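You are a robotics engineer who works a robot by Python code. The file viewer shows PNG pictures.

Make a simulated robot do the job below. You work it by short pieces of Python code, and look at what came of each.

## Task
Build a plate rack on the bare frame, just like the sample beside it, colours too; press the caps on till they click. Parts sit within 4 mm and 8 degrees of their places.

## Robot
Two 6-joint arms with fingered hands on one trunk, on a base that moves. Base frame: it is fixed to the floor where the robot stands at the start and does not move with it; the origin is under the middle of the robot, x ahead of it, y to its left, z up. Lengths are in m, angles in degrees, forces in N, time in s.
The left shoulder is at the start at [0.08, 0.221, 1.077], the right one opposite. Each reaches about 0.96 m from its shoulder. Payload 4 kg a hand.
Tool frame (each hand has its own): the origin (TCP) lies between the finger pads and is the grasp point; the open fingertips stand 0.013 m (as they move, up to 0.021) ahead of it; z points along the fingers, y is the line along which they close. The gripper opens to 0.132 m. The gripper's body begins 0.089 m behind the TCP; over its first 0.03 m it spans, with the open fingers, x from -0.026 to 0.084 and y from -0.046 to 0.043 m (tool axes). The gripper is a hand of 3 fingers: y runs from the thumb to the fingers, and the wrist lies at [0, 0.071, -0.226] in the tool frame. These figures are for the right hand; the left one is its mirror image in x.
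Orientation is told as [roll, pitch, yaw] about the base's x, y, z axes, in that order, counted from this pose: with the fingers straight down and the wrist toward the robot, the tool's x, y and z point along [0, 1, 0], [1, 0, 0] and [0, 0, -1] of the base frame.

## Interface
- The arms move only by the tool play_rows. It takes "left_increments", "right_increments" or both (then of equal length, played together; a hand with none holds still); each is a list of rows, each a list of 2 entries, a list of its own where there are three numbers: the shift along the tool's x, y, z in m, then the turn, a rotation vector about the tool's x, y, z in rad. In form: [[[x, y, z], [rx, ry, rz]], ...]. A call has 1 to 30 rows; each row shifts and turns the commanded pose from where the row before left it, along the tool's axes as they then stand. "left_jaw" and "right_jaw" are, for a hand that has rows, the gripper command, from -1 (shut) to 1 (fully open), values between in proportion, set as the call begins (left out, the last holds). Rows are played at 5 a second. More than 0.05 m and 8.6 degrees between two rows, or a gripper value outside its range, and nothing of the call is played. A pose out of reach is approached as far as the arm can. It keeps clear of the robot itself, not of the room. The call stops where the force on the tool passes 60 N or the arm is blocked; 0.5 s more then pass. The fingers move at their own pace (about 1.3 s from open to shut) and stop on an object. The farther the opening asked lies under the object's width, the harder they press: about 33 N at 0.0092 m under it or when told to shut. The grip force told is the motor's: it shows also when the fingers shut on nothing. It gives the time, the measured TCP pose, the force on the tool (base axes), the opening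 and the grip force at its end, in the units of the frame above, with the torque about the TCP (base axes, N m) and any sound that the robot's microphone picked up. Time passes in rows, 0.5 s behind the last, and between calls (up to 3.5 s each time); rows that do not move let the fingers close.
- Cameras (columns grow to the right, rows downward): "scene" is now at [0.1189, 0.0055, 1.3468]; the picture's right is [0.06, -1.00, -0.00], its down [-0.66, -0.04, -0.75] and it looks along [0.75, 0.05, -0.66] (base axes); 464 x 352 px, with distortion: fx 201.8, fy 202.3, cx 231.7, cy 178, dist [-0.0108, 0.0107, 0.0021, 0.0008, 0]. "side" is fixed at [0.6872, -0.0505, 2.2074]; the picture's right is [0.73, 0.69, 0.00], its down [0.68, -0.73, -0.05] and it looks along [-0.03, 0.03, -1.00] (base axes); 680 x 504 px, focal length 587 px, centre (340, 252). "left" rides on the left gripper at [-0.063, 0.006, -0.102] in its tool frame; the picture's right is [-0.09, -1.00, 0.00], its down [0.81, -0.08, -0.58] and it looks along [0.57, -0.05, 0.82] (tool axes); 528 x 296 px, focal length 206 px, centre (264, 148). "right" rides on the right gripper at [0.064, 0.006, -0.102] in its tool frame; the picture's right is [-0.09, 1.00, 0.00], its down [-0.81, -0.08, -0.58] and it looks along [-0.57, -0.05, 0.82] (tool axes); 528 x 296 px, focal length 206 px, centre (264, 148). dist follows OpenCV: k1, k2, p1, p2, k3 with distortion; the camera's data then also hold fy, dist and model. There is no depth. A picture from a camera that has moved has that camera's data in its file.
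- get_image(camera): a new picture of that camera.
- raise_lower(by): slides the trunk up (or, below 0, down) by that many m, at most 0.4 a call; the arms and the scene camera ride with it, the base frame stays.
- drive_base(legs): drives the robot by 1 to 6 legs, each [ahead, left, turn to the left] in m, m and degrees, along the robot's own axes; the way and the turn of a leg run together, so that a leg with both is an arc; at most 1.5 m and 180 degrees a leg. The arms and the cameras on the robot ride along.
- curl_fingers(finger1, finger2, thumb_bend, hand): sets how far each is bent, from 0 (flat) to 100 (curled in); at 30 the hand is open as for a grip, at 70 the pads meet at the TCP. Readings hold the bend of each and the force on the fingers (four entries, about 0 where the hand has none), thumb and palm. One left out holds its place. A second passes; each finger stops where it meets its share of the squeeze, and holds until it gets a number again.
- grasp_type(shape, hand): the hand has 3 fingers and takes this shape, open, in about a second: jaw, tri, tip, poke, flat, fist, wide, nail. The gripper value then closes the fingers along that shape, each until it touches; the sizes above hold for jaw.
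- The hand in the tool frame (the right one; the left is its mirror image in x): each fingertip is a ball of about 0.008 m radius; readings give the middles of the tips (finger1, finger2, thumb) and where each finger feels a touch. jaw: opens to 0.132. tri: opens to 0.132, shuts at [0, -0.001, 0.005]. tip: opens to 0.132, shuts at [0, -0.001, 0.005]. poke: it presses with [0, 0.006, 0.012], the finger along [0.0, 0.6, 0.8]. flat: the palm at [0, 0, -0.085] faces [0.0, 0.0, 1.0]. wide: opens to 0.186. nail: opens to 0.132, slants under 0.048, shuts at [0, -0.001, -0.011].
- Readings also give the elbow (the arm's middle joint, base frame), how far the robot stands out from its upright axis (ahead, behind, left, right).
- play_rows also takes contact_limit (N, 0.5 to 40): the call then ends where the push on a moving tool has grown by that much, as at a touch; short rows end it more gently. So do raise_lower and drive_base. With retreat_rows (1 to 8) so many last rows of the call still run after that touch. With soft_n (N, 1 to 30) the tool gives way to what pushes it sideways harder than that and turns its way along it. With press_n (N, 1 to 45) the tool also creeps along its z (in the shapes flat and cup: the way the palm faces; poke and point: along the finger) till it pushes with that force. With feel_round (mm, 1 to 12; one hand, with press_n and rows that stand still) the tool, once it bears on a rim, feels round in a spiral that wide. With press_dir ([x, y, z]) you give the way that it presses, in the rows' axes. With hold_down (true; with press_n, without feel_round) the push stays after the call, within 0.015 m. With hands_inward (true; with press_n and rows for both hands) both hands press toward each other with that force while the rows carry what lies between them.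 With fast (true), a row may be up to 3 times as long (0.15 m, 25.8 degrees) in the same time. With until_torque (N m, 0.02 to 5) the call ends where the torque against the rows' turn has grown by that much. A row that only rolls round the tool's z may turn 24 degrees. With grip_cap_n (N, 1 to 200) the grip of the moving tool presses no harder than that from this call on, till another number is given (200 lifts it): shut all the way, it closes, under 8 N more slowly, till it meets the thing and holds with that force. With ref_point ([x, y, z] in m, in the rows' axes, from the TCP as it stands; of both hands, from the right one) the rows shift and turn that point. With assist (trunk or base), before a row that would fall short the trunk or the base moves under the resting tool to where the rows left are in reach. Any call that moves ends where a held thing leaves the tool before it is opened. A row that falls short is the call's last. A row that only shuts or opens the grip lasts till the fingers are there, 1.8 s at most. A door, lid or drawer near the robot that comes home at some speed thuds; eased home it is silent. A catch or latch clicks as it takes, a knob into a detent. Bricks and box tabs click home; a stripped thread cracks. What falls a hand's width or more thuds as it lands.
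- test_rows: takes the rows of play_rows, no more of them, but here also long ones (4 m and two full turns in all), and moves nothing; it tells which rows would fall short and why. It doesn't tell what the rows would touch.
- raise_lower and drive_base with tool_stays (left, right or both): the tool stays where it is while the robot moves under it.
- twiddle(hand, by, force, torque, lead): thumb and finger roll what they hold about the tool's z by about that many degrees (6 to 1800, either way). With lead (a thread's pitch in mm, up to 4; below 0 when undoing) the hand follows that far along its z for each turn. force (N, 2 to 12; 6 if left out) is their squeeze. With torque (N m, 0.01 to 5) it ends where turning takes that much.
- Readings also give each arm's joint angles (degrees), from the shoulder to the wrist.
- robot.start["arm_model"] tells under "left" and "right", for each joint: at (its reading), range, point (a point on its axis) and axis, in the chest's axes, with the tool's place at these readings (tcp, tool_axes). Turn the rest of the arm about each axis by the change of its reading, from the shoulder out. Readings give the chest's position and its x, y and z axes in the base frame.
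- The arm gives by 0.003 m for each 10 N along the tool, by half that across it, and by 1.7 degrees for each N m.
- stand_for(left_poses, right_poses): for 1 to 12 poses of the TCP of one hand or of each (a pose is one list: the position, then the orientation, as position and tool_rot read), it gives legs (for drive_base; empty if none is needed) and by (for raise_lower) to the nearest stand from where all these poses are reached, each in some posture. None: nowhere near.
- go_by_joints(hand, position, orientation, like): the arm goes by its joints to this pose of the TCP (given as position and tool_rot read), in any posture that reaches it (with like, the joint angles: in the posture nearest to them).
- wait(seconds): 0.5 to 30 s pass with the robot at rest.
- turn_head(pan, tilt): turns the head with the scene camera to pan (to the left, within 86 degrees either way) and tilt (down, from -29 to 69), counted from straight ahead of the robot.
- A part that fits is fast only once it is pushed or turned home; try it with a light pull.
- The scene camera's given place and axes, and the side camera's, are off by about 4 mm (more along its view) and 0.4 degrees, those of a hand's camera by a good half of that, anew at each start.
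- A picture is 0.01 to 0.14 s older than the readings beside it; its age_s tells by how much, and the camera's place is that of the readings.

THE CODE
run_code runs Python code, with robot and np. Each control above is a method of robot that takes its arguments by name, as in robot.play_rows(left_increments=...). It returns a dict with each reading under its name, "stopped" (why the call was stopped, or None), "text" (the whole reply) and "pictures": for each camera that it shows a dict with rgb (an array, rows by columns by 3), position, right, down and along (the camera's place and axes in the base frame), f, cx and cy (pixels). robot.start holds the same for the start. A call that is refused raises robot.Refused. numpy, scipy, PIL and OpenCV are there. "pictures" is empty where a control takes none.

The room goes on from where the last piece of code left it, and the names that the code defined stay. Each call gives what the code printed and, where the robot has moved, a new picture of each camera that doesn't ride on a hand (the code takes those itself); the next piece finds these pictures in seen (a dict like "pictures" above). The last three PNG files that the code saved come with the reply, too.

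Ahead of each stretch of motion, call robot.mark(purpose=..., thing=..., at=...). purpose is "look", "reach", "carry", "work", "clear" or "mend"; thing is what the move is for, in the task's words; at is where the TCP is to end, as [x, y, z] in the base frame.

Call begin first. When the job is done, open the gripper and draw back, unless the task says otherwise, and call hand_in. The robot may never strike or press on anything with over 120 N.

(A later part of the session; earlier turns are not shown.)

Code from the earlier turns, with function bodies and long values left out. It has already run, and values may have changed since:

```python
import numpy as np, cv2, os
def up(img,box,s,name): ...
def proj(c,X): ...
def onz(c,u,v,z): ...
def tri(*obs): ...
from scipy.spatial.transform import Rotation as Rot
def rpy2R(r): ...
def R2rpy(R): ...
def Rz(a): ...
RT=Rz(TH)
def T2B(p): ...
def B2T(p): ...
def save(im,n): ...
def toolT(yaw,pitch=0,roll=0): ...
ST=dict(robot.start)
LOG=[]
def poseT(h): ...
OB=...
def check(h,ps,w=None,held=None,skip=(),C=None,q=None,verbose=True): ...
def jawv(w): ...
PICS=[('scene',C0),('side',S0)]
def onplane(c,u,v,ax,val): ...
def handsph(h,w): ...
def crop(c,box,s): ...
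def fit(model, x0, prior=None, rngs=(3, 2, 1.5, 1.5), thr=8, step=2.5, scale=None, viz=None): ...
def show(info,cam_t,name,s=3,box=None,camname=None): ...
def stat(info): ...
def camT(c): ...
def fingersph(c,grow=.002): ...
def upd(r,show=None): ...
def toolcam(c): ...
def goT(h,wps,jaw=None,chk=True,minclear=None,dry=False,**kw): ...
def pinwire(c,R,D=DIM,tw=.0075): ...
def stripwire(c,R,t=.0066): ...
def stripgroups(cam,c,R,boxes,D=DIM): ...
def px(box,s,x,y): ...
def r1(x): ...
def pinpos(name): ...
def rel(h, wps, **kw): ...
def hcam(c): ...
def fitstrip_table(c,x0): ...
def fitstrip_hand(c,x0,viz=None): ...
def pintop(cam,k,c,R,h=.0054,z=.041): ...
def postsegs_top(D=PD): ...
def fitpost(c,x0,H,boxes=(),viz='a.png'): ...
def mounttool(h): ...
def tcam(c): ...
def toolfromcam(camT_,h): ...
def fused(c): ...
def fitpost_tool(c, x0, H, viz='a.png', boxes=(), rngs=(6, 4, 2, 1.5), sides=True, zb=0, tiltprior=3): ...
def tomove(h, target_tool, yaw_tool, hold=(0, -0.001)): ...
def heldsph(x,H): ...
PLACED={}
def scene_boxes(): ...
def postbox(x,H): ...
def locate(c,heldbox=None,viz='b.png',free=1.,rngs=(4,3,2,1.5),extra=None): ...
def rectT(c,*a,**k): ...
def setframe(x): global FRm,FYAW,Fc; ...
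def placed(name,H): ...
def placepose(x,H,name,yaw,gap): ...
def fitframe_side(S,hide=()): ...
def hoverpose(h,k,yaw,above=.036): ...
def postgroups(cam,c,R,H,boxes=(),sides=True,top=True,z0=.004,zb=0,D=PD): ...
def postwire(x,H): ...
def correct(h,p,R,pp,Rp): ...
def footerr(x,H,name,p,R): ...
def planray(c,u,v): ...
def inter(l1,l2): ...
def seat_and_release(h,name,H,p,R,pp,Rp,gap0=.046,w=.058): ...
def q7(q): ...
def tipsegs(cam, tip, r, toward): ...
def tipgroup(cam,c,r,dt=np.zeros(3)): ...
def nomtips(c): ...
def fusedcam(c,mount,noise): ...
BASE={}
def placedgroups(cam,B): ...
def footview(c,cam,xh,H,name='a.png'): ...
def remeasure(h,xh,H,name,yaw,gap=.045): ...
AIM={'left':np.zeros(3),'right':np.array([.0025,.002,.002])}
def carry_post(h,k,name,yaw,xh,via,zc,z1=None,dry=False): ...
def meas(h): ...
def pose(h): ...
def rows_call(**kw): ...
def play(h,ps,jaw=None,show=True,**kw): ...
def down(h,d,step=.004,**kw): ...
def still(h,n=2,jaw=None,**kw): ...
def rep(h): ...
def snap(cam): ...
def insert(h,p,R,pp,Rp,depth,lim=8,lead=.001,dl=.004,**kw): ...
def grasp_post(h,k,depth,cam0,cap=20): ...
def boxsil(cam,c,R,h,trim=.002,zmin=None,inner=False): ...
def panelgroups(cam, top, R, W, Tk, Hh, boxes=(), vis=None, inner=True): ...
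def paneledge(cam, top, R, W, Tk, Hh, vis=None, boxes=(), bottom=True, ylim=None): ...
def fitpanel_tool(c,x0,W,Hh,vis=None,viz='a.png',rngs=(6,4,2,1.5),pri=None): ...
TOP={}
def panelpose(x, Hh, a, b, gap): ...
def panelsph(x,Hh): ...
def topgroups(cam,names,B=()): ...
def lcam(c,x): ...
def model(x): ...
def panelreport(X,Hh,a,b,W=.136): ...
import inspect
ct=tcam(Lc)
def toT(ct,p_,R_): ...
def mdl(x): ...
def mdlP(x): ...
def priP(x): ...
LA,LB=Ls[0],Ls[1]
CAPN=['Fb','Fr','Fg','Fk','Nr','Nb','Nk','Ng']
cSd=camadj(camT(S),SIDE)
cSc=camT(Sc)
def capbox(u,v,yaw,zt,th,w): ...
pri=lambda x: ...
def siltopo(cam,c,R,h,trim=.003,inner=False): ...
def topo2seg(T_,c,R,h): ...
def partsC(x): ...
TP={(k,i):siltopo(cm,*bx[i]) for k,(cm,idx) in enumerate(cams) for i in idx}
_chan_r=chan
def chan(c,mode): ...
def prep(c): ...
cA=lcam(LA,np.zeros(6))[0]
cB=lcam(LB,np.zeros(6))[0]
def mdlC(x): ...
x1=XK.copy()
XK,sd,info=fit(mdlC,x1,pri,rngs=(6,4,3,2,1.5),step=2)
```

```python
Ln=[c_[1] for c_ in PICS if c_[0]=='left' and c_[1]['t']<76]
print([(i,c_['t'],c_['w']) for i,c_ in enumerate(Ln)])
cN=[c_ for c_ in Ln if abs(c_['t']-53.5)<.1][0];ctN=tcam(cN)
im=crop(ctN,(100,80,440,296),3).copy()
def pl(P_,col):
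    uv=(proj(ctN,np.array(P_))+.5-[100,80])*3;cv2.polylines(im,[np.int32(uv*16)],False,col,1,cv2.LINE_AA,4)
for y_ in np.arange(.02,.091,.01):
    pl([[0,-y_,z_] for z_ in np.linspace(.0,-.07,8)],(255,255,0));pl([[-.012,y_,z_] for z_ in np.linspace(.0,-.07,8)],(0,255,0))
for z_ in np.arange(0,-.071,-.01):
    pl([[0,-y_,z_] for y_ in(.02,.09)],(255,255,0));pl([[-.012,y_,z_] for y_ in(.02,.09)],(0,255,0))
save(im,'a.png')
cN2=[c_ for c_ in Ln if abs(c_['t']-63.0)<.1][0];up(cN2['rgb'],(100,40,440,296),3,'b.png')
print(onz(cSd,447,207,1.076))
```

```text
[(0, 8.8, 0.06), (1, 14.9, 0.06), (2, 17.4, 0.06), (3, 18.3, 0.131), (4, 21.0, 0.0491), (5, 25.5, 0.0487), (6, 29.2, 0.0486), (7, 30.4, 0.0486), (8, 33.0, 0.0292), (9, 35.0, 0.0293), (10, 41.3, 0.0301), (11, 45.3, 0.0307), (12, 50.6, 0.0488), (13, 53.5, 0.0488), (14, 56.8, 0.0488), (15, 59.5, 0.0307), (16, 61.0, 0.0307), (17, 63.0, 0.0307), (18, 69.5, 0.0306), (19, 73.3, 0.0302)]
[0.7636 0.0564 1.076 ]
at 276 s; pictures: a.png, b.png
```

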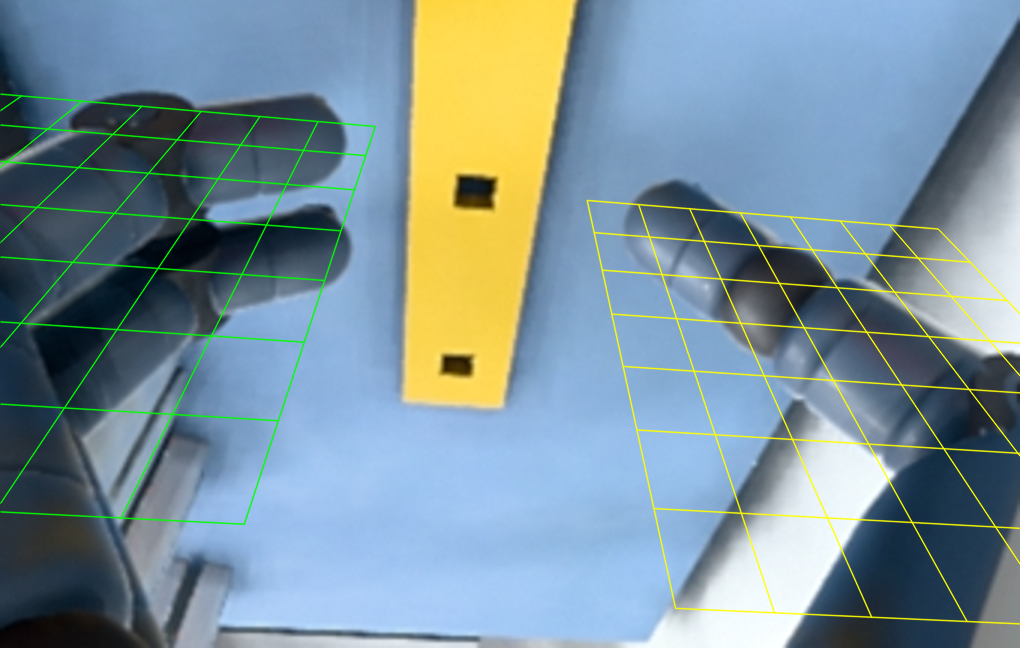

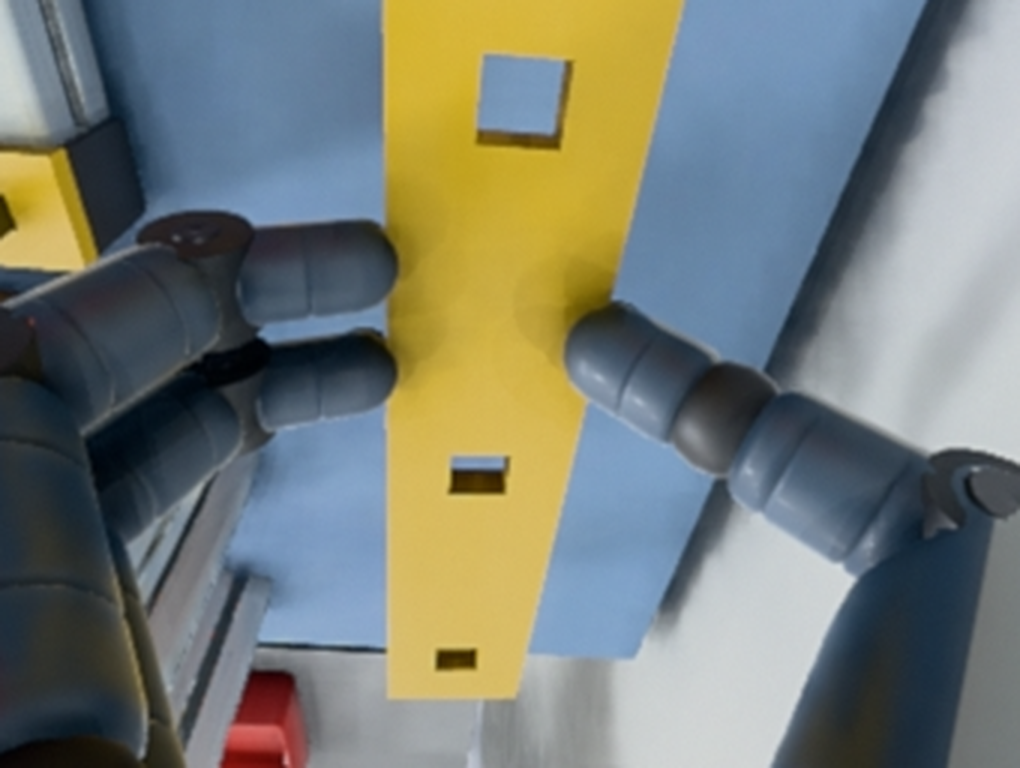

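```python
_hs_jaw=handsph
def handsph(h,w):
    if ST.get(h+'_shape')!='nail' and not FORCE_NAIL.get(h): return _hs_jaw(h,w)
    S_=_hs_jaw(h,w).copy();ty=w/2+.008;k=(w-.0487)
    for j,(x_,sg) in enumerate(((.012,1),(-.012,1),(0,-1))):
        j1=(.055+k*.45,-.021) if sg>0 else (.049+k*.45,-.023);j2=(.067+k*.25,-.050)
        pts=[(ty,-.0105,.008),((ty+j1[0])/2,(-.0105+j1[1])/2,.008),(*j1,.009),((j1[0]+j2[0])/2,(j1[1]+j2[1])/2,.010),(*j2,.013),(.050,-.071,.013),(.033,-.09,.014)]
        for i,(y_,z_,r_) in enumerate(pts):S_[7*j+i]=(x_,sg*y_,z_,r_)
    return S_
FORCE_NAIL={'right':True}
def fingersph(c,grow=.002):
    if 'tool' not in c: return None
    p,R=c['tool'];p=B2T(p);R=RT.T@R;tp=c['tips'];nail=tp[2,2]<-.003
    old=dict(FORCE_NAIL);sh=ST.get(c['cam']+'_shape')
    H=(_hs_nail(c['cam'],c['w']) if nail else _hs_jaw(c['cam'],c['w']))[:21].reshape(3,7,4).copy();S=[]
    H[0,0,:3]=tp[np.argmax(tp[:2,0])];H[1,0,:3]=tp[np.argmin(tp[:2,0])];H[2,0,:3]=tp[2]
    H[:,1,:3]=(H[:,0,:3]+H[:,2,:3])/2
    for f in H:
        for a,b in zip(f[:-1],f[1:]):
            for t in(0,.33,.66):S.append(a*(1-t)+b*t)
    S=np.array(S);return np.c_[S[:,:3]@R.T+p,S[:,3]+grow]
def _hs_nail(h,w):
    o=FORCE_NAIL.get(h);FORCE_NAIL[h]=True;r_=handsph(h,w);FORCE_NAIL[h]=o;return r_
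CAPS={}
for i,n in enumerate(CAPN):CAPS[n]=np.r_[np.array([.5043,-.3848])+Rz(-.8)[:2,:2]@[.032 if i<4 else -.032,.096-.064*(i%4)],-.8]
OB['board']=(.5043,-.3848,.061,.125,.85,.862,-.8)
for n,v_ in CAPS.items():OB['C'+n]=(v_[0],v_[1],.02,.02,.862,.870,v_[2])
OB['sample']=(0.857, 0.195, 0.115, 0.16, 0.85, 1.078, 0)
for n,v_ in CAPS.items():
    print(n,end=' ');q_=check('right',[(T2B(np.r_[v_[:2],z]),RT@toolT(-90.8)) for z in(.99,.95,.9,.863)],w=.046,skip=('C'+n,'board','top'))
for n,v_ in TOP.items():
    zt=.898+PLACED[n];print(n,end=' ');q_=check('right',[(T2B(np.r_[v_[:2],zt+z]),RT@toolT(-88.2)) for z in(.06,.03,0)],w=.046,skip=('P'+n,))
```

```text
Fb rows 4 joint margin (np.float64(23.2), 'j6', 0) max dq 42 q end [ -8.  -2.  80.  41. -75.  89.] | clear: hand-CFr 1mm@3, hand-frame 11mm@3, hand-PR2 11mm@1, hand-PR1 17mm@2, hand-CNb 25mm@3, hand-CNr 26mm@3
Fr rows 4 joint margin (np.float64(16.5), 'j6', 0) max dq 31 q end [  2.  -3.  81.  40. -82.  81.] | clear: hand-CFg 1mm@3, hand-CFb 3mm@3, hand-CNk 25mm@3, hand-CNb 26mm@3, hand-CNr 37mm@3, hand-holder 45mm@3
Fg rows 4 joint margin (np.float64(9.8), 'j6', 0) max dq 21 q end [ 13.  -2.  79.  39. -89.  73.] | clear: hand-CFk 1mm@3, hand-CFr 3mm@3, hand-CNg 25mm@3, hand-CNk 26mm@3, hand-CNb 37mm@3, hand-CFb 47mm@3
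Fk rows 4 joint margin (np.float64(3.8), 'j6', 0) max dq 16 q end [ 23.   1.  76.  37. -94.  65.] | clear: hand-CFg 3mm@3, hand-table2 9mm@2, hand-CNg 26mm@3, hand-CNk 37mm@3, hand-CFr 47mm@3, hand-holder 59mm@3
Nr rows 4 joint margin (np.float64(24.9), 'j6', 0) max dq 44 q end [-10. -12.  89.  41. -74.  90.] | clear: hand-CNb 1mm@3, hand-PR1 2mm@2, hand-frame 8mm@3, hand-CFr 25mm@3, hand-CFb 26mm@3, hand-panS 37mm@2
Nb rows 4 joint margin (np.float64(16.8), 'j6', 0) max dq 31 q end [  3. -13.  90.  40. -82.  80.] | clear: hand-CNk 1mm@3, hand-CNr 3mm@3, hand-CFg 25mm@3, hand-CFr 26mm@3, hand-CFb 37mm@3, hand-CNg 46mm@3
Nk rows 4 joint margin (np.float64(8.5), 'j6', 0) max dq 18 q end [ 16. -11.  89.  38. -90.  71.] | clear: hand-CNg 1mm@3, hand-CNb 3mm@3, hand-CFk 25mm@3, hand-CFg 26mm@3, hand-CFr 37mm@3, hand-CNr 47mm@3
Ng rows 4 joint margin (np.float64(1.0), 'j6', 0) max dq 20 q end [ 27.  -8.  86.  35. -97.  62.] | clear: hand-CNk 3mm@3, hand-table2 10mm@2, hand-CFk 26mm@3, hand-CFg 37mm@3, hand-CNb 47mm@3, hand-CFr 61mm@3
R1 rows 3 joint margin (np.float64(26.2), 'j6', 0) max dq 60 q end [-26.  -6. 104.  36. -81. 114.] | clear: hand-panS 12mm@2, hand-PR2 41mm@2, hand-PR3 69mm@2, hand-PL1 77mm@2, hand-frame 82mm@2, hand-PL2 84mm@2
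R2 rows 3 joint margin (np.float64(20.8), 'j6', 0) max dq 55 q end [-22.   5.  96.  37. -86. 112.] | clear: hand-PR3 41mm@2, hand-PR1 56mm@2, hand-PR4 69mm@2, hand-PL2 77mm@2, hand-panS 84mm@2, hand-PL3 84mm@2
R4 rows 3 joint margin (np.float64(19.2), 'j6', 0) max dq 50 q end [-16.  31.  69.  39. -89. 107.] | clear: hand-panT 13mm@2, hand-PR3 56mm@2, hand-PL4 76mm@2, hand-PL3 112mm@2, hand-PR2 139mm@2, hand-sample 140mm@2
L1 rows 3 joint margin (np.float64(37.2), 'j7', 0) max dq 80 q end [-46.   8.  88.  30. -68. 130.] | clear: hand-panS 14mm@2, hand-PL2 41mm@2, hand-PL3 69mm@2, hand-PR1 75mm@2, hand-PR2 76mm@2, hand-frame 82mm@2
L2 rows 3 joint margin (np.float64(33.7), 'j6', 0) max dq 73 q end [-40.  17.  80.  32. -73. 125.] | clear: hand-PL3 41mm@2, hand-PL1 56mm@2, hand-PL4 69mm@2, hand-panS 74mm@2, hand-PR2 76mm@2, hand-PR3 77mm@2
L3 rows 3 joint margin (np.float64(32.1), 'j6', 0) max dq 68 q end [-35.  29.  67.  34. -75. 120.] | clear: hand-PL4 41mm@2, hand-panT 56mm@2, hand-PL2 56mm@2, hand-sample 75mm@2, hand-PR3 76mm@2, hand-PR4 77mm@2
L4 rows 3 joint margin (np.float64(34.0), 'j6', 0) max dq 64 q end [-31.  43.  48.  36. -73. 113.] | clear: hand-sample 12mm@2, hand-panT 14mm@2, hand-PL3 56mm@2, hand-PR4 76mm@2, hand-PR3 102mm@2, hand-PL2 139mm@2
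R3 rows 3 joint margin (np.float64(18.5), 'j6', 0) max dq 52 q end [-19.  17.  85.  38. -89. 111.] | clear: hand-PR4 41mm@2, hand-PR2 56mm@2, hand-panT 68mm@2, hand-PL3 76mm@2, hand-PL4 84mm@2, hand-PL2 111mm@2
at 276 s; pictures: none, as the robot has not moved
```

```python
n='Ng';v_=CAPS[n];Rg=toolT(-90+v_[2])
wps=[(np.r_[v_[0]+.008,v_[1]-.008,.945],toolT(-96)),(np.r_[v_[:2],.902],Rg)]
ps=goT('right',wps,w=.06,dry=True,dl=.03)
pc_,Rc_=poseT('right');check('right',[pose('right')],w=.132)
robot.mark(purpose='reach',thing='green cap',at=T2B(np.r_[v_[:2],.862]).tolist())
upd(robot.grasp_type(shape='nail',hand='right'),'right')
r=goT('right',wps,w=.06,jaw=jawv(.046),dl=.03)
Rc1=snap('right');up(Rc1['rgb'],(0,0,528,296),2,'c.png');print(ST['right_fingertips'])
```

```text
rows 7 joint margin (np.float64(9.7), 'j6', 3) max dq 6 q end [  27.   -9.   94.   36. -102.   66.] | clear: hand-table2 7mm@6, hand-CNk 35mm@6, hand-CNg 38mm@6, hand-board 43mm@6, hand-CFk 48mm@6, hand-CFg 53mm@6
rows 1 joint margin (np.float64(13.0), 'j6', 0) max dq 0 q end [  33.   -3.  106.   41. -102.   96.] | clear: hand-table2 62mm@0, hand-CFk 142mm@0, hand-CFg 149mm@0, hand-holder 149mm@0, hand-board 150mm@0, hand-CNg 159mm@0
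right T [ 0.5279 -0.5435  1.0106] rpy [   0.1    0.  -119.6] F [ 0.1  0.8 -0.3] M [ 0.    0.02 -0.01] w 0.1319 gf 0.1 q [  34.   -3.  106.   41. -102.   95.] t 276.9
rows 7 joint margin (np.float64(9.7), 'j6', 3) max dq 6 q end [  27.   -9.   94.   36. -102.   66.] | clear: hand-table2 7mm@6, hand-CNk 35mm@6, hand-CNg 38mm@6, hand-board 43mm@6, hand-CFk 48mm@6, hand-CFg 53mm@6
right T [ 0.4732 -0.4793  0.9018] rpy [ -0.1  -0.3 -90.4] F [0.7 1.1 0.6] M [-0.01  0.    0.  ] w 0.042 gf 0.0 q [  27.   -9.   94.   36. -103.   66.] t 278.8
[[0.0127, 0.0292, -0.0096], [-0.0118, 0.0303, -0.0093], [0.0003, -0.0301, -0.0096]]
at 279 s; pictures: scene, side, c.png
```

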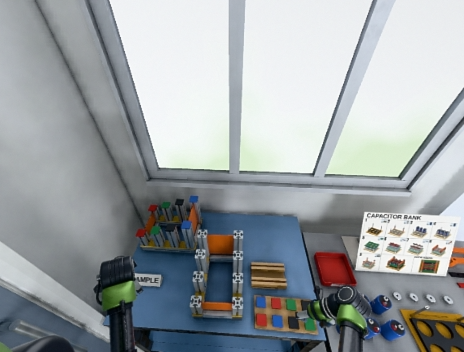

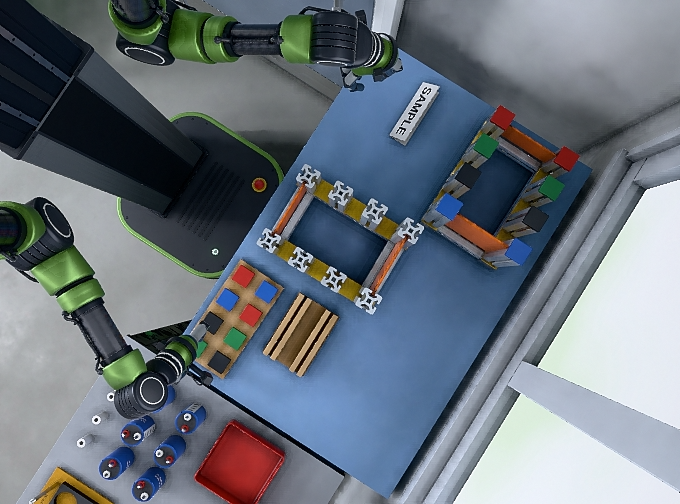

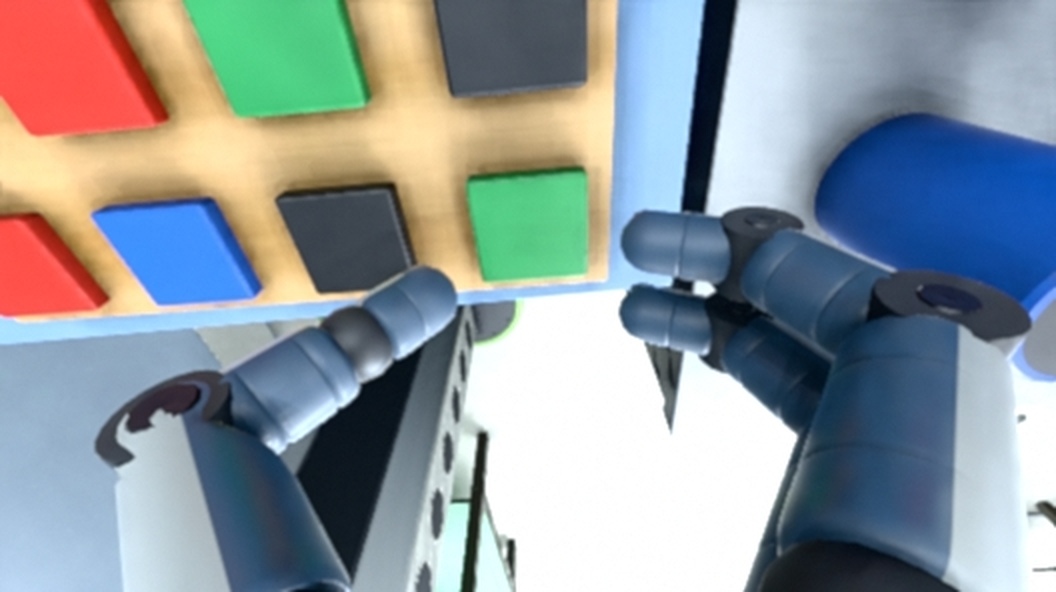

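```python
CW,CT=.040,.008
def capgroup(cam,c_,R_,col,topo,w=None,th=None,wt=1,boxes=()):
    w=CW if w is None else w;th=CT if th is None else th
    cc=c_+R_@[0,0,-th/2];sg=topo2seg(topo,cc,R_,np.array([w/2,w/2,th/2]));ins=[cc-(s[0]+s[1])/2 for s in sg]
    if col=='k': return dict(cam=cam,segs=sg,inside=[-i_ for i_ in ins],mode='g',thr=8,w=wt,boxes=list(boxes))
    return dict(cam=cam,segs=sg,inside=ins,mode=col.upper(),thr=8,w=wt,boxes=list(boxes))
def captopo(cam,c_,R_): return siltopo(cam,c_+R_@[0,0,-CT/2],R_,np.array([CW/2,CW/2,CT/2]))
prep(Rc1);cm0,p_,R_=lcam(Rc1,np.zeros(6));print(p_,R2rpy(R_))
nm=['Ng','Nk','Nb','Nr','Fk','Fg','Fr']
tp={n:captopo(cm0,np.r_[CAPS[n][:2],.87],Rz(-.8)) for n in nm}
def mdl(x):
    cm=lcam(Rc1,x[:6])[0]
    return [capgroup(cm,np.r_[CAPS[n][:2]+x[8+3*i:10+3*i],.87],Rz(CAPS[n][2]+x[10+3*i]),n[1],tp[n],x[6],x[7]) for i,n in enumerate(nm)]
xx,sd,info=fit(mdl,np.r_[np.zeros(6),.04,.008,np.zeros(21)],lambda x:np.r_[x[:3]/.003,x[3:6]/.3,x[8:]/np.tile([.0003,.0003,.5],7)],rngs=(6,4,3,2,1.5),step=2);stat(info)
print(xx[:8],sd[:8]);print(xx[8:].reshape(-1,3)*[1e3,1e3,1]);show(info,BASE[id(Rc1)],'a.png',4,(0,0,320,170))
```

```text
[ 0.4731 -0.4793  0.9022] [ -0.0925  -0.3176 -90.352 ]
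fit: 90/0.33 70/0.05 93/0.21 51/0.10 67/0.22 80/0.16 66/0.10
[ 0.0006 -0.0029 -0.0019  0.1402  0.4556 -0.1205  0.0389  0.0065] [0.0002 0.0002 0.0005 0.1196 0.1396 0.0856 0.0001 0.0002]
[[-0.3219 -0.0143  0.0133]
 [ 0.1546  0.0261 -0.0213]
 [-0.0918  0.2189 -0.0083]
 [ 0.1592  0.0159 -0.3823]
 [ 0.8259  0.0971  0.2866]
 [-0.4365 -0.0394 -0.1957]
 [-0.2951 -0.2754 -0.4726]]
at 279 s; pictures: a.png
```

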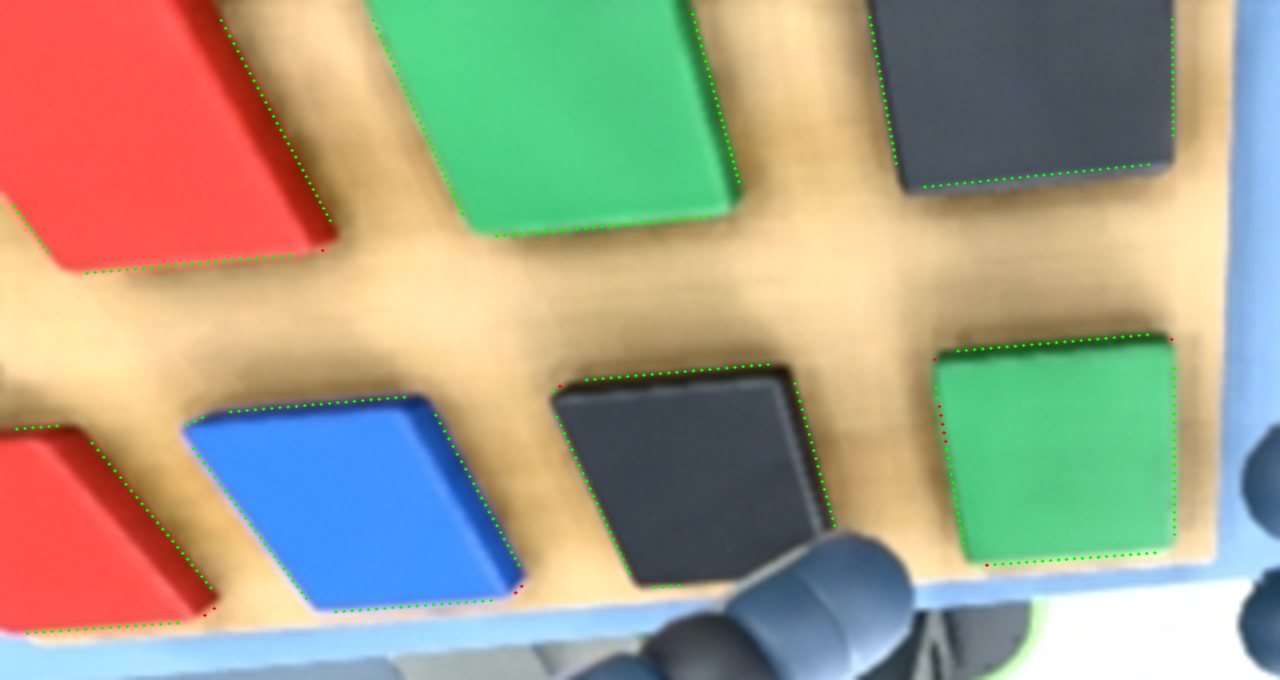

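```python
CW,CT=.039,.0066
_,pt,Rt=lcam(Rc1,xx[:6]);tgt=np.r_[CAPS['Ng'][:2]+xx[8:10],.862];d=tgt-pt
a=Rot.from_matrix(toolT(-90.8)@Rt.T).as_rotvec(degrees=True);print(d,a);a[:2]*=.5
r=rel('right',[([d[0],d[1],-.018],a),([d[0],d[1],d[2]-.004],a)],dl=.005,blend=1,ease=1,contact_limit=2,jaw=jawv(.050))
print(np.array(ST['right_fingertips'])*1e3,ST.get('right_touch'))
Rc2=snap('right');up(Rc2['rgb'],(100,40,440,296),3,'c.png')
```

```text
[-0.003   0.0018 -0.0383] [ 0.1746 -0.5511 -0.3286]
STOPPED: stopped in row 10 (right hand): the force on the tool changed by as much as was asked; the commanded pose now lies on the row's line, as far along as the tool got
right T [ 0.4696 -0.4759  0.8639] rpy [  0.4  -0.3 -91. ] F [-1.  -0.3  1.3] M [ 0.02 -0.04  0.02] w 0.05 gf 0.0 q [ 27.  -9.  87.  36. -97.  62.] t 281.4
[[ 11.7  32.8  -9.4]
 [-12.   32.2  -8.4]
 [ -0.2 -34.2 -10.8]] None
at 281 s; pictures: scene, side, c.png
```

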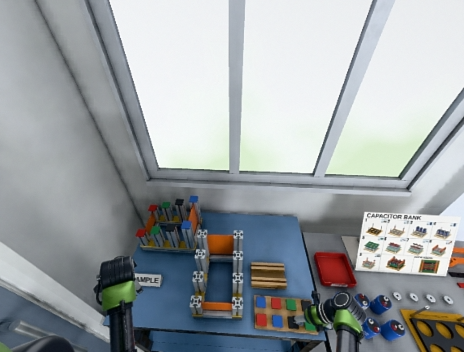

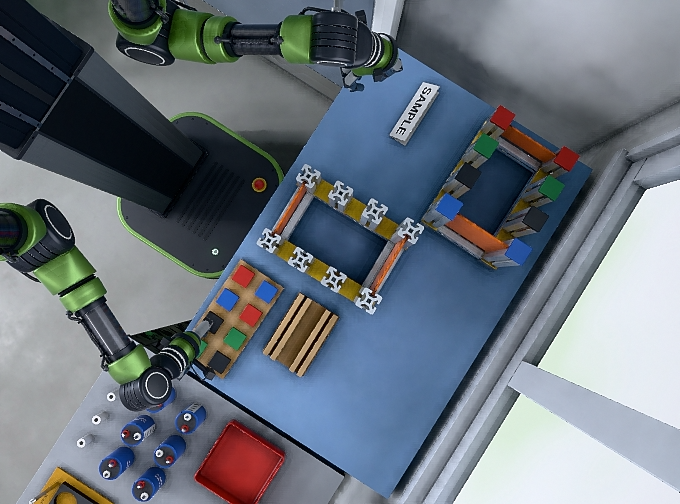

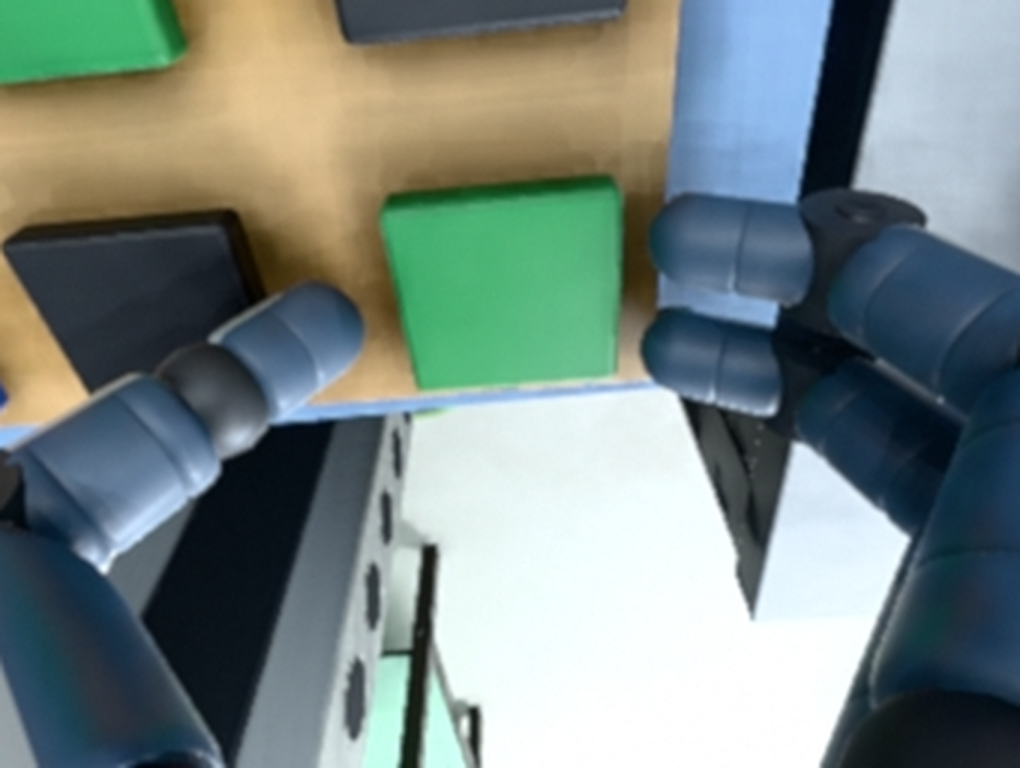

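```python
QT=np.array([[1,0,0],[0,-1,0],[0,0,-1.]])   # cap axes (z up) in the tool frame
def capintool(c,col,x0,viz='a.png',rngs=(6,4,2.5,1.5),tiltsd=3,box=(170,50,370,210),inner=True):
    ct=tcam(c)
    for m_ in 'gBRGc':chan(ct,m_)
    def PR(x): return x[:3],Rot.from_rotvec(np.radians(x[3:6])).as_matrix()@QT
    tp=captopo(ct,*PR(x0))
    def model(x): return [capgroup(ct,*PR(x),col,tp)]
    xx,sd,info=fit(model,x0,lambda x:np.r_[(x[3:5]-x0[3:5])/tiltsd,(x[2]-x0[2])/.003],rngs=rngs,step=1.5);stat(info)
    if viz:show(info,ct,viz,5,box)
    return xx,sd
x2,sd=capintool(Rc2,'g',np.array([0,0,-.008,0,0,0]),tiltsd=.3);print(x2*[1e3,1e3,1e3,1,1,1],sd*[1e3,1e3,1e3,1,1,1])
ct=tcam(Rc2);print([ (onplane(ct,100+a/3-.5,40+b/3-.5,np.array([0,0,x2[2]+.008]),np.array([0,0,1.]))*1e3).round(1) for a,b in((680,20),(668,180),(660,295))] if 'onplane' in globals() else '')
```

```text
fit: 149/0.23
[ 0.9438  0.2792 -6.8865 -0.0538  0.8919 -0.3741] [0.108  0.0644 0.2102 0.27   0.2599 0.2033]
Traceback (most recent call last):
  File "code134", line 12, in <module>
    ct=tcam(Rc2);print([ (onplane(ct,100+a/3-.5,40+b/3-.5,np.array([0,0,x2[2]+.008]),np.array([0,0,1.]))*1e3).round(1) for a,b in((680,20),(668,180),(660,295))] if 'onplane' in globals() else '')
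                          ~~~~~~~^^^^^^^^^^^^^^^^^^^^^^^^^^^^^^^^^^^^^^^^^^^^^^^^^^^^^^^^^^^^^^^^^^^^^^^
  File "code14", line 8, in onplane
    o,d=ray(c,u,v);return o+d*(val-o[ax])/d[ax]
                                   ~^^^^
IndexError: arrays used as indices must be of integer (or boolean) type
at 281 s; pictures: a.png
```

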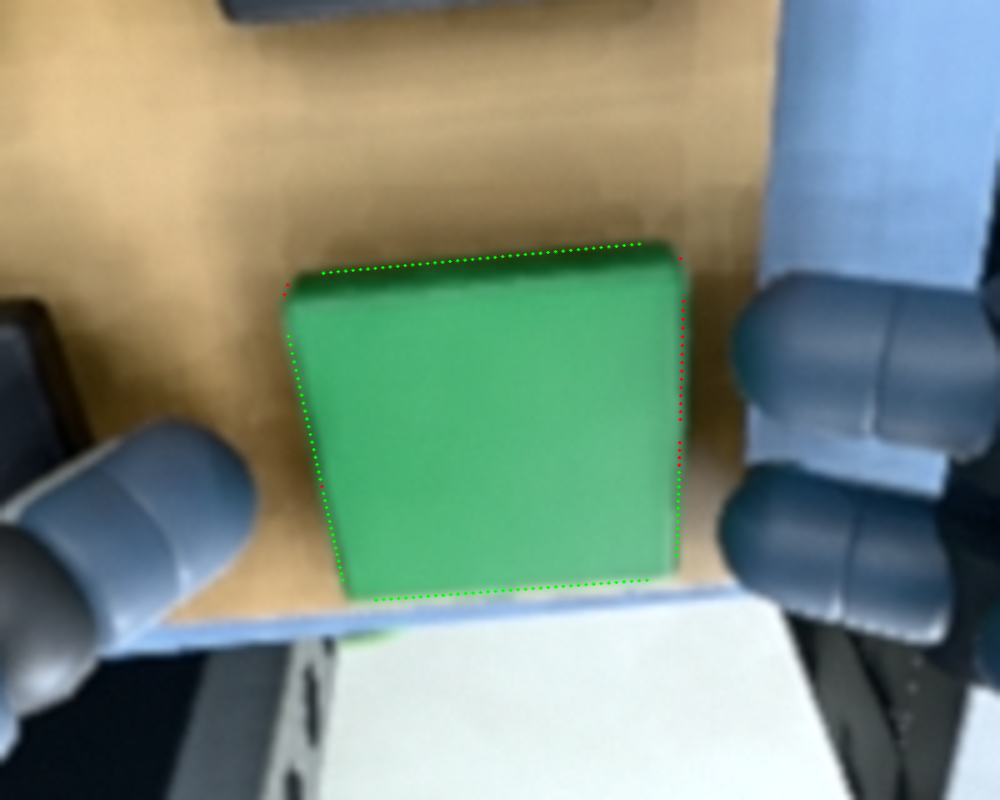

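```python
def tips(h='right'): print('tips',np.round(np.array(ST[h+'_fingertips'])*1e3,1).tolist(),'touch',[None if t_ is None else np.round(np.array(t_)*1e3,1).tolist() for t_ in ST.get(h+'_touch',[])],'ff',ST[h+'_finger forces'])
r=still('right',4,jaw=-1,grip_cap_n=12);tips()
robot.mark(purpose='carry',thing='green cap',at=T2B(np.r_[TOP['L2'][:2],1.008]).tolist())
r=rel('right',[([0,0,.035],[0,0,0])],dl=.008,ease=1);tips()
Rc3=snap('right');up(Rc3['rgb'],(100,20,440,296),3,'c.png');Sc=snap('scene');up(Sc['rgb'],(270,280,350,345),10,'b.png')
x3,sd=capintool(Rc3,'g',x2);print(x3*[1e3,1e3,1e3,1,1,1],sd*[1e3,1e3,1e3,1,1,1])
```

```text
right T [ 0.4695 -0.4757  0.8642] rpy [  0.4  -0.3 -91. ] F [-0.6 -0.5  0.7] M [ 0.03  0.   -0.03] w 0.0346 gf 5.4 q [ 27.  -9.  87.  35. -97.  62.] t 283.1
tips [[11.7, 26.0, -9.4], [-12.4, 25.8, -10.9], [0.4, -25.7, -12.3]] touch [[10.9, 20.0, -8.2], [-11.5, 20.2, -7.4], [0.8, -19.7, -9.5]] ff [2.7, 2.6, 0.1, 0.0, 4.8, 0.1]
right T [ 0.4692 -0.478   0.8992] rpy [  0.4  -0.4 -91. ] F [-0.3  0.4 -0.1] M [-0.   -0.02  0.01] w 0.0346 gf 5.3 q [  27.  -10.   94.   36. -102.   65.] t 284.8
tips [[11.7, 26.0, -9.4], [-12.4, 25.8, -10.9], [0.4, -25.7, -12.3]] touch [[10.7, 19.6, -8.1], [-11.7, 20.2, -7.5], [0.0, -20.0, -8.1]] ff [2.4, 2.2, 0.0, 0.0, 4.2, 0.0]
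fit: 110/0.09
[ 0.3212 -1.014  -4.9649 -0.0612 -1.7091 -0.5406] [0.1168 0.0704 0.2574 0.7191 0.4756 0.3345]
at 285 s; pictures: scene, side, c.png, b.png, a.png
```

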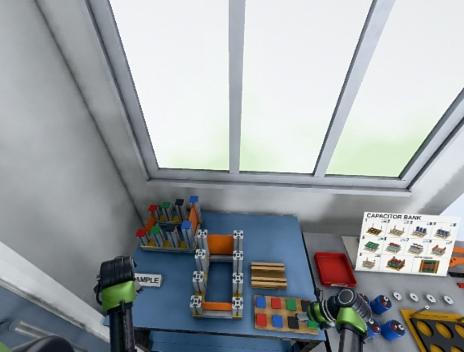

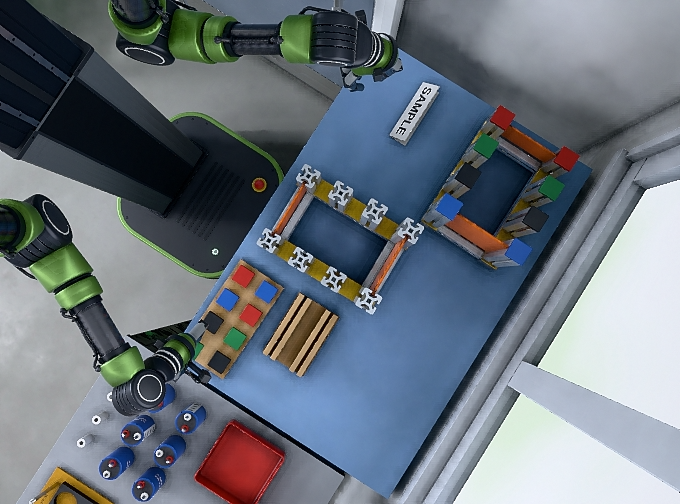

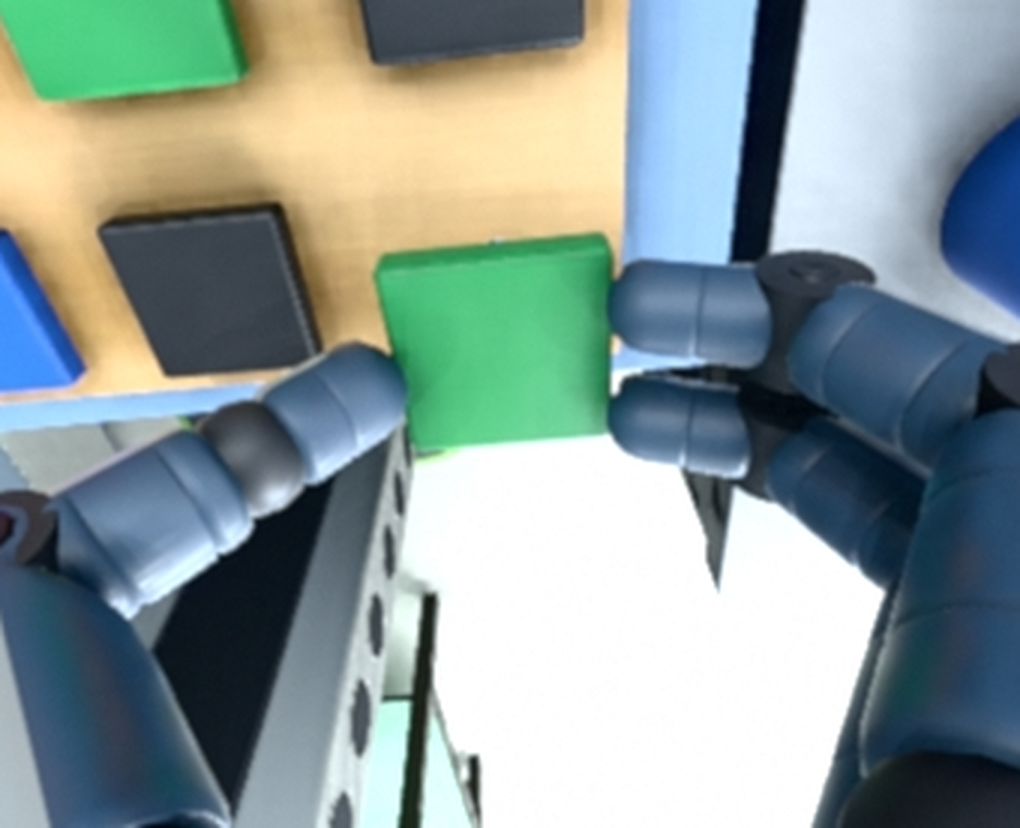

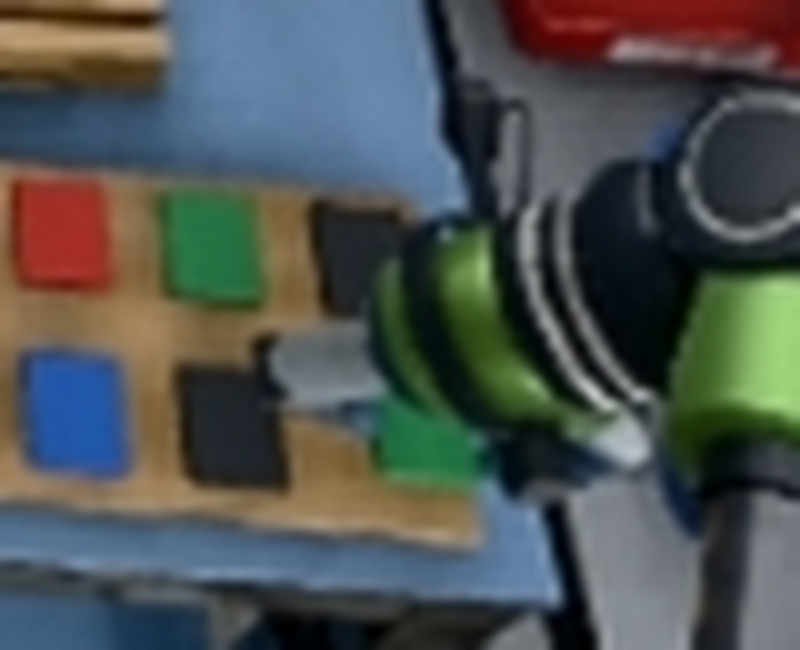

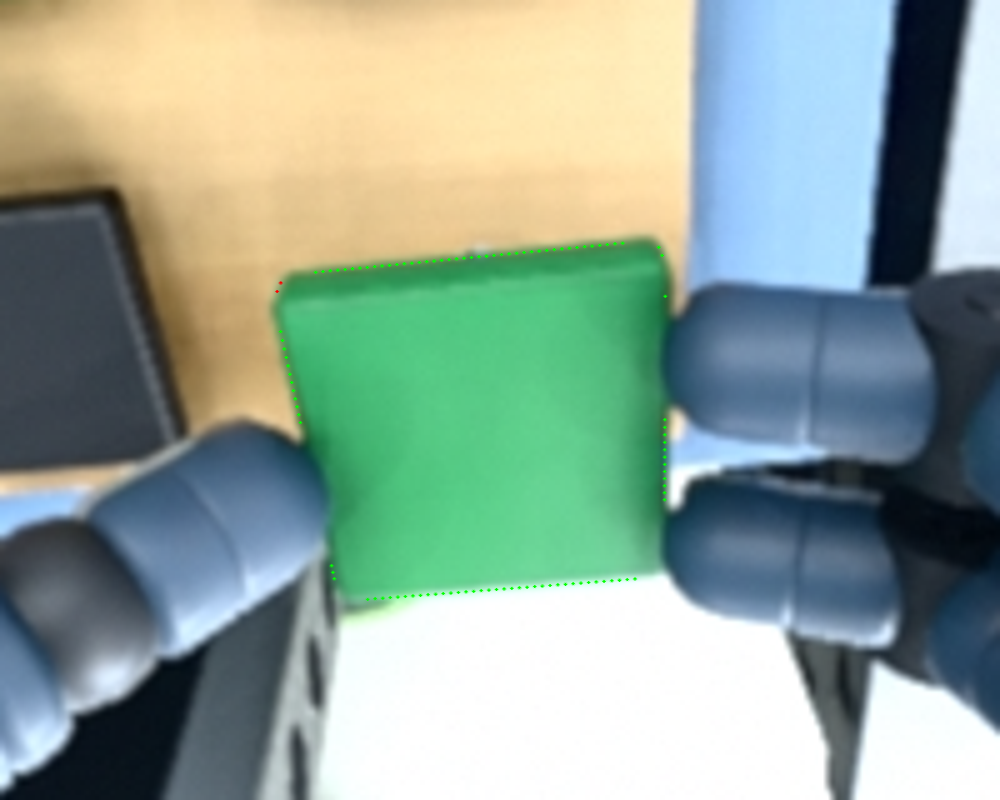

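```python
print(AIM)
def capsph(x): return np.array([[x[0]+a,x[1]+b,x[2]+.004,.004] for a in(-.016,0,.016) for b in(-.016,0,.016)]+[[x[0],x[1],x[2]+.016,.004]])
def cappose(x,name,gap):
    # true tool pose that holds the cap level, its underside 'gap' over the post
    Rh=Rot.from_rotvec(np.radians(x[3:6])).as_matrix()@QT
    R_=Rz(TOP[name][2])@Rh.T
    return np.r_[TOP[name][:2],.898+PLACED[name]+gap+.0075]-R_@x[:3],R_
print(toolT(-90),Rz(0)@QT.T)
xh=np.array([.0009,-.0009,-.0069,0,.3,-.4])
pH,RH=cappose(xh,'L2',.020);print(pH,R2rpy(RH))
OB.pop('CNg',None)
pHc=pH+np.array([.0015,.0013,.0023])
wps=[(np.array([.485,-.39,.965]),toolT(-90)),(np.array([.53,-.27,1.05]),RH),(pHc+[0,-.04,.02],RH),(pHc,RH)]
ps=goT('right',wps,held=capsph(xh),dry=True,dl=.035)
```

```text
{'left': array([0., 0., 0.]), 'right': array([0.0015, 0.001 , 0.002 ])}
[[ 1.  0.  0.]
 [ 0. -1.  0.]
 [ 0.  0. -1.]] [[ 1.  0.  0.]
 [ 0. -1.  0.]
 [ 0.  0. -1.]]
[ 0.5677 -0.0249  1.0286] [ -0.3     -0.001  -88.4478]
rows 17 joint margin (np.float64(13.7), 'j6', 0) max dq 6 q end [-40.  18.  83.  32. -76. 127.] | clear: held-PL2 10mm@16, hand-table2 23mm@0, hand-PL2 26mm@16, held-board 29mm@0, held-PR2 30mm@10, held-CNk 37mm@0
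at 285 s; pictures: none, as the robot has not moved
```

```python
r=play('right',ps);tips()
Rc4=snap('right');up(Rc4['rgb'],(0,0,528,296),2,'c.png');S=snap('side');up(S['rgb'],(170,150,440,390),4,'b.png');Lc=snap('left')
x4,sd=capintool(Rc4,'g',xh,tiltsd=.5);print(x4*[1e3,1e3,1e3,1,1,1],sd*[1e3,1e3,1e3,1,1,1])
```

```text
STOPPED: stopped in row 11 (right hand): the held thing left the tool; the commanded pose is now the measured one
  > heard: thud
right T [ 0.5344 -0.25    1.0494] rpy [ -0.2   0.1 -88.5] F [-0.7  0.3  1. ] M [ 0.04 -0.04 -0.02] w 0.0188 gf 0.1 q [-14.  -3. 112.  40. -98. 112.] t 287.3
tips [[11.6, 18.4, -11.8], [-12.2, 17.8, -10.7], [0.5, -17.4, -12.0]] touch [] ff [0.0, 0.0, 0.0, 0.0, 0.0, 0.1]
fit: 0/0.00
Traceback (most recent call last):
  File "code137", line 3, in <module>
    x4,sd=capintool(Rc4,'g',xh,tiltsd=.5);print(x4*[1e3,1e3,1e3,1,1,1],sd*[1e3,1e3,1e3,1,1,1])
                                                                       ~~^~~~~~~~~~~~~~~~~~~~
TypeError: can't multiply sequence by non-int of type 'NoneType'
at 288 s; pictures: scene, side, c.png, b.png, a.png
```

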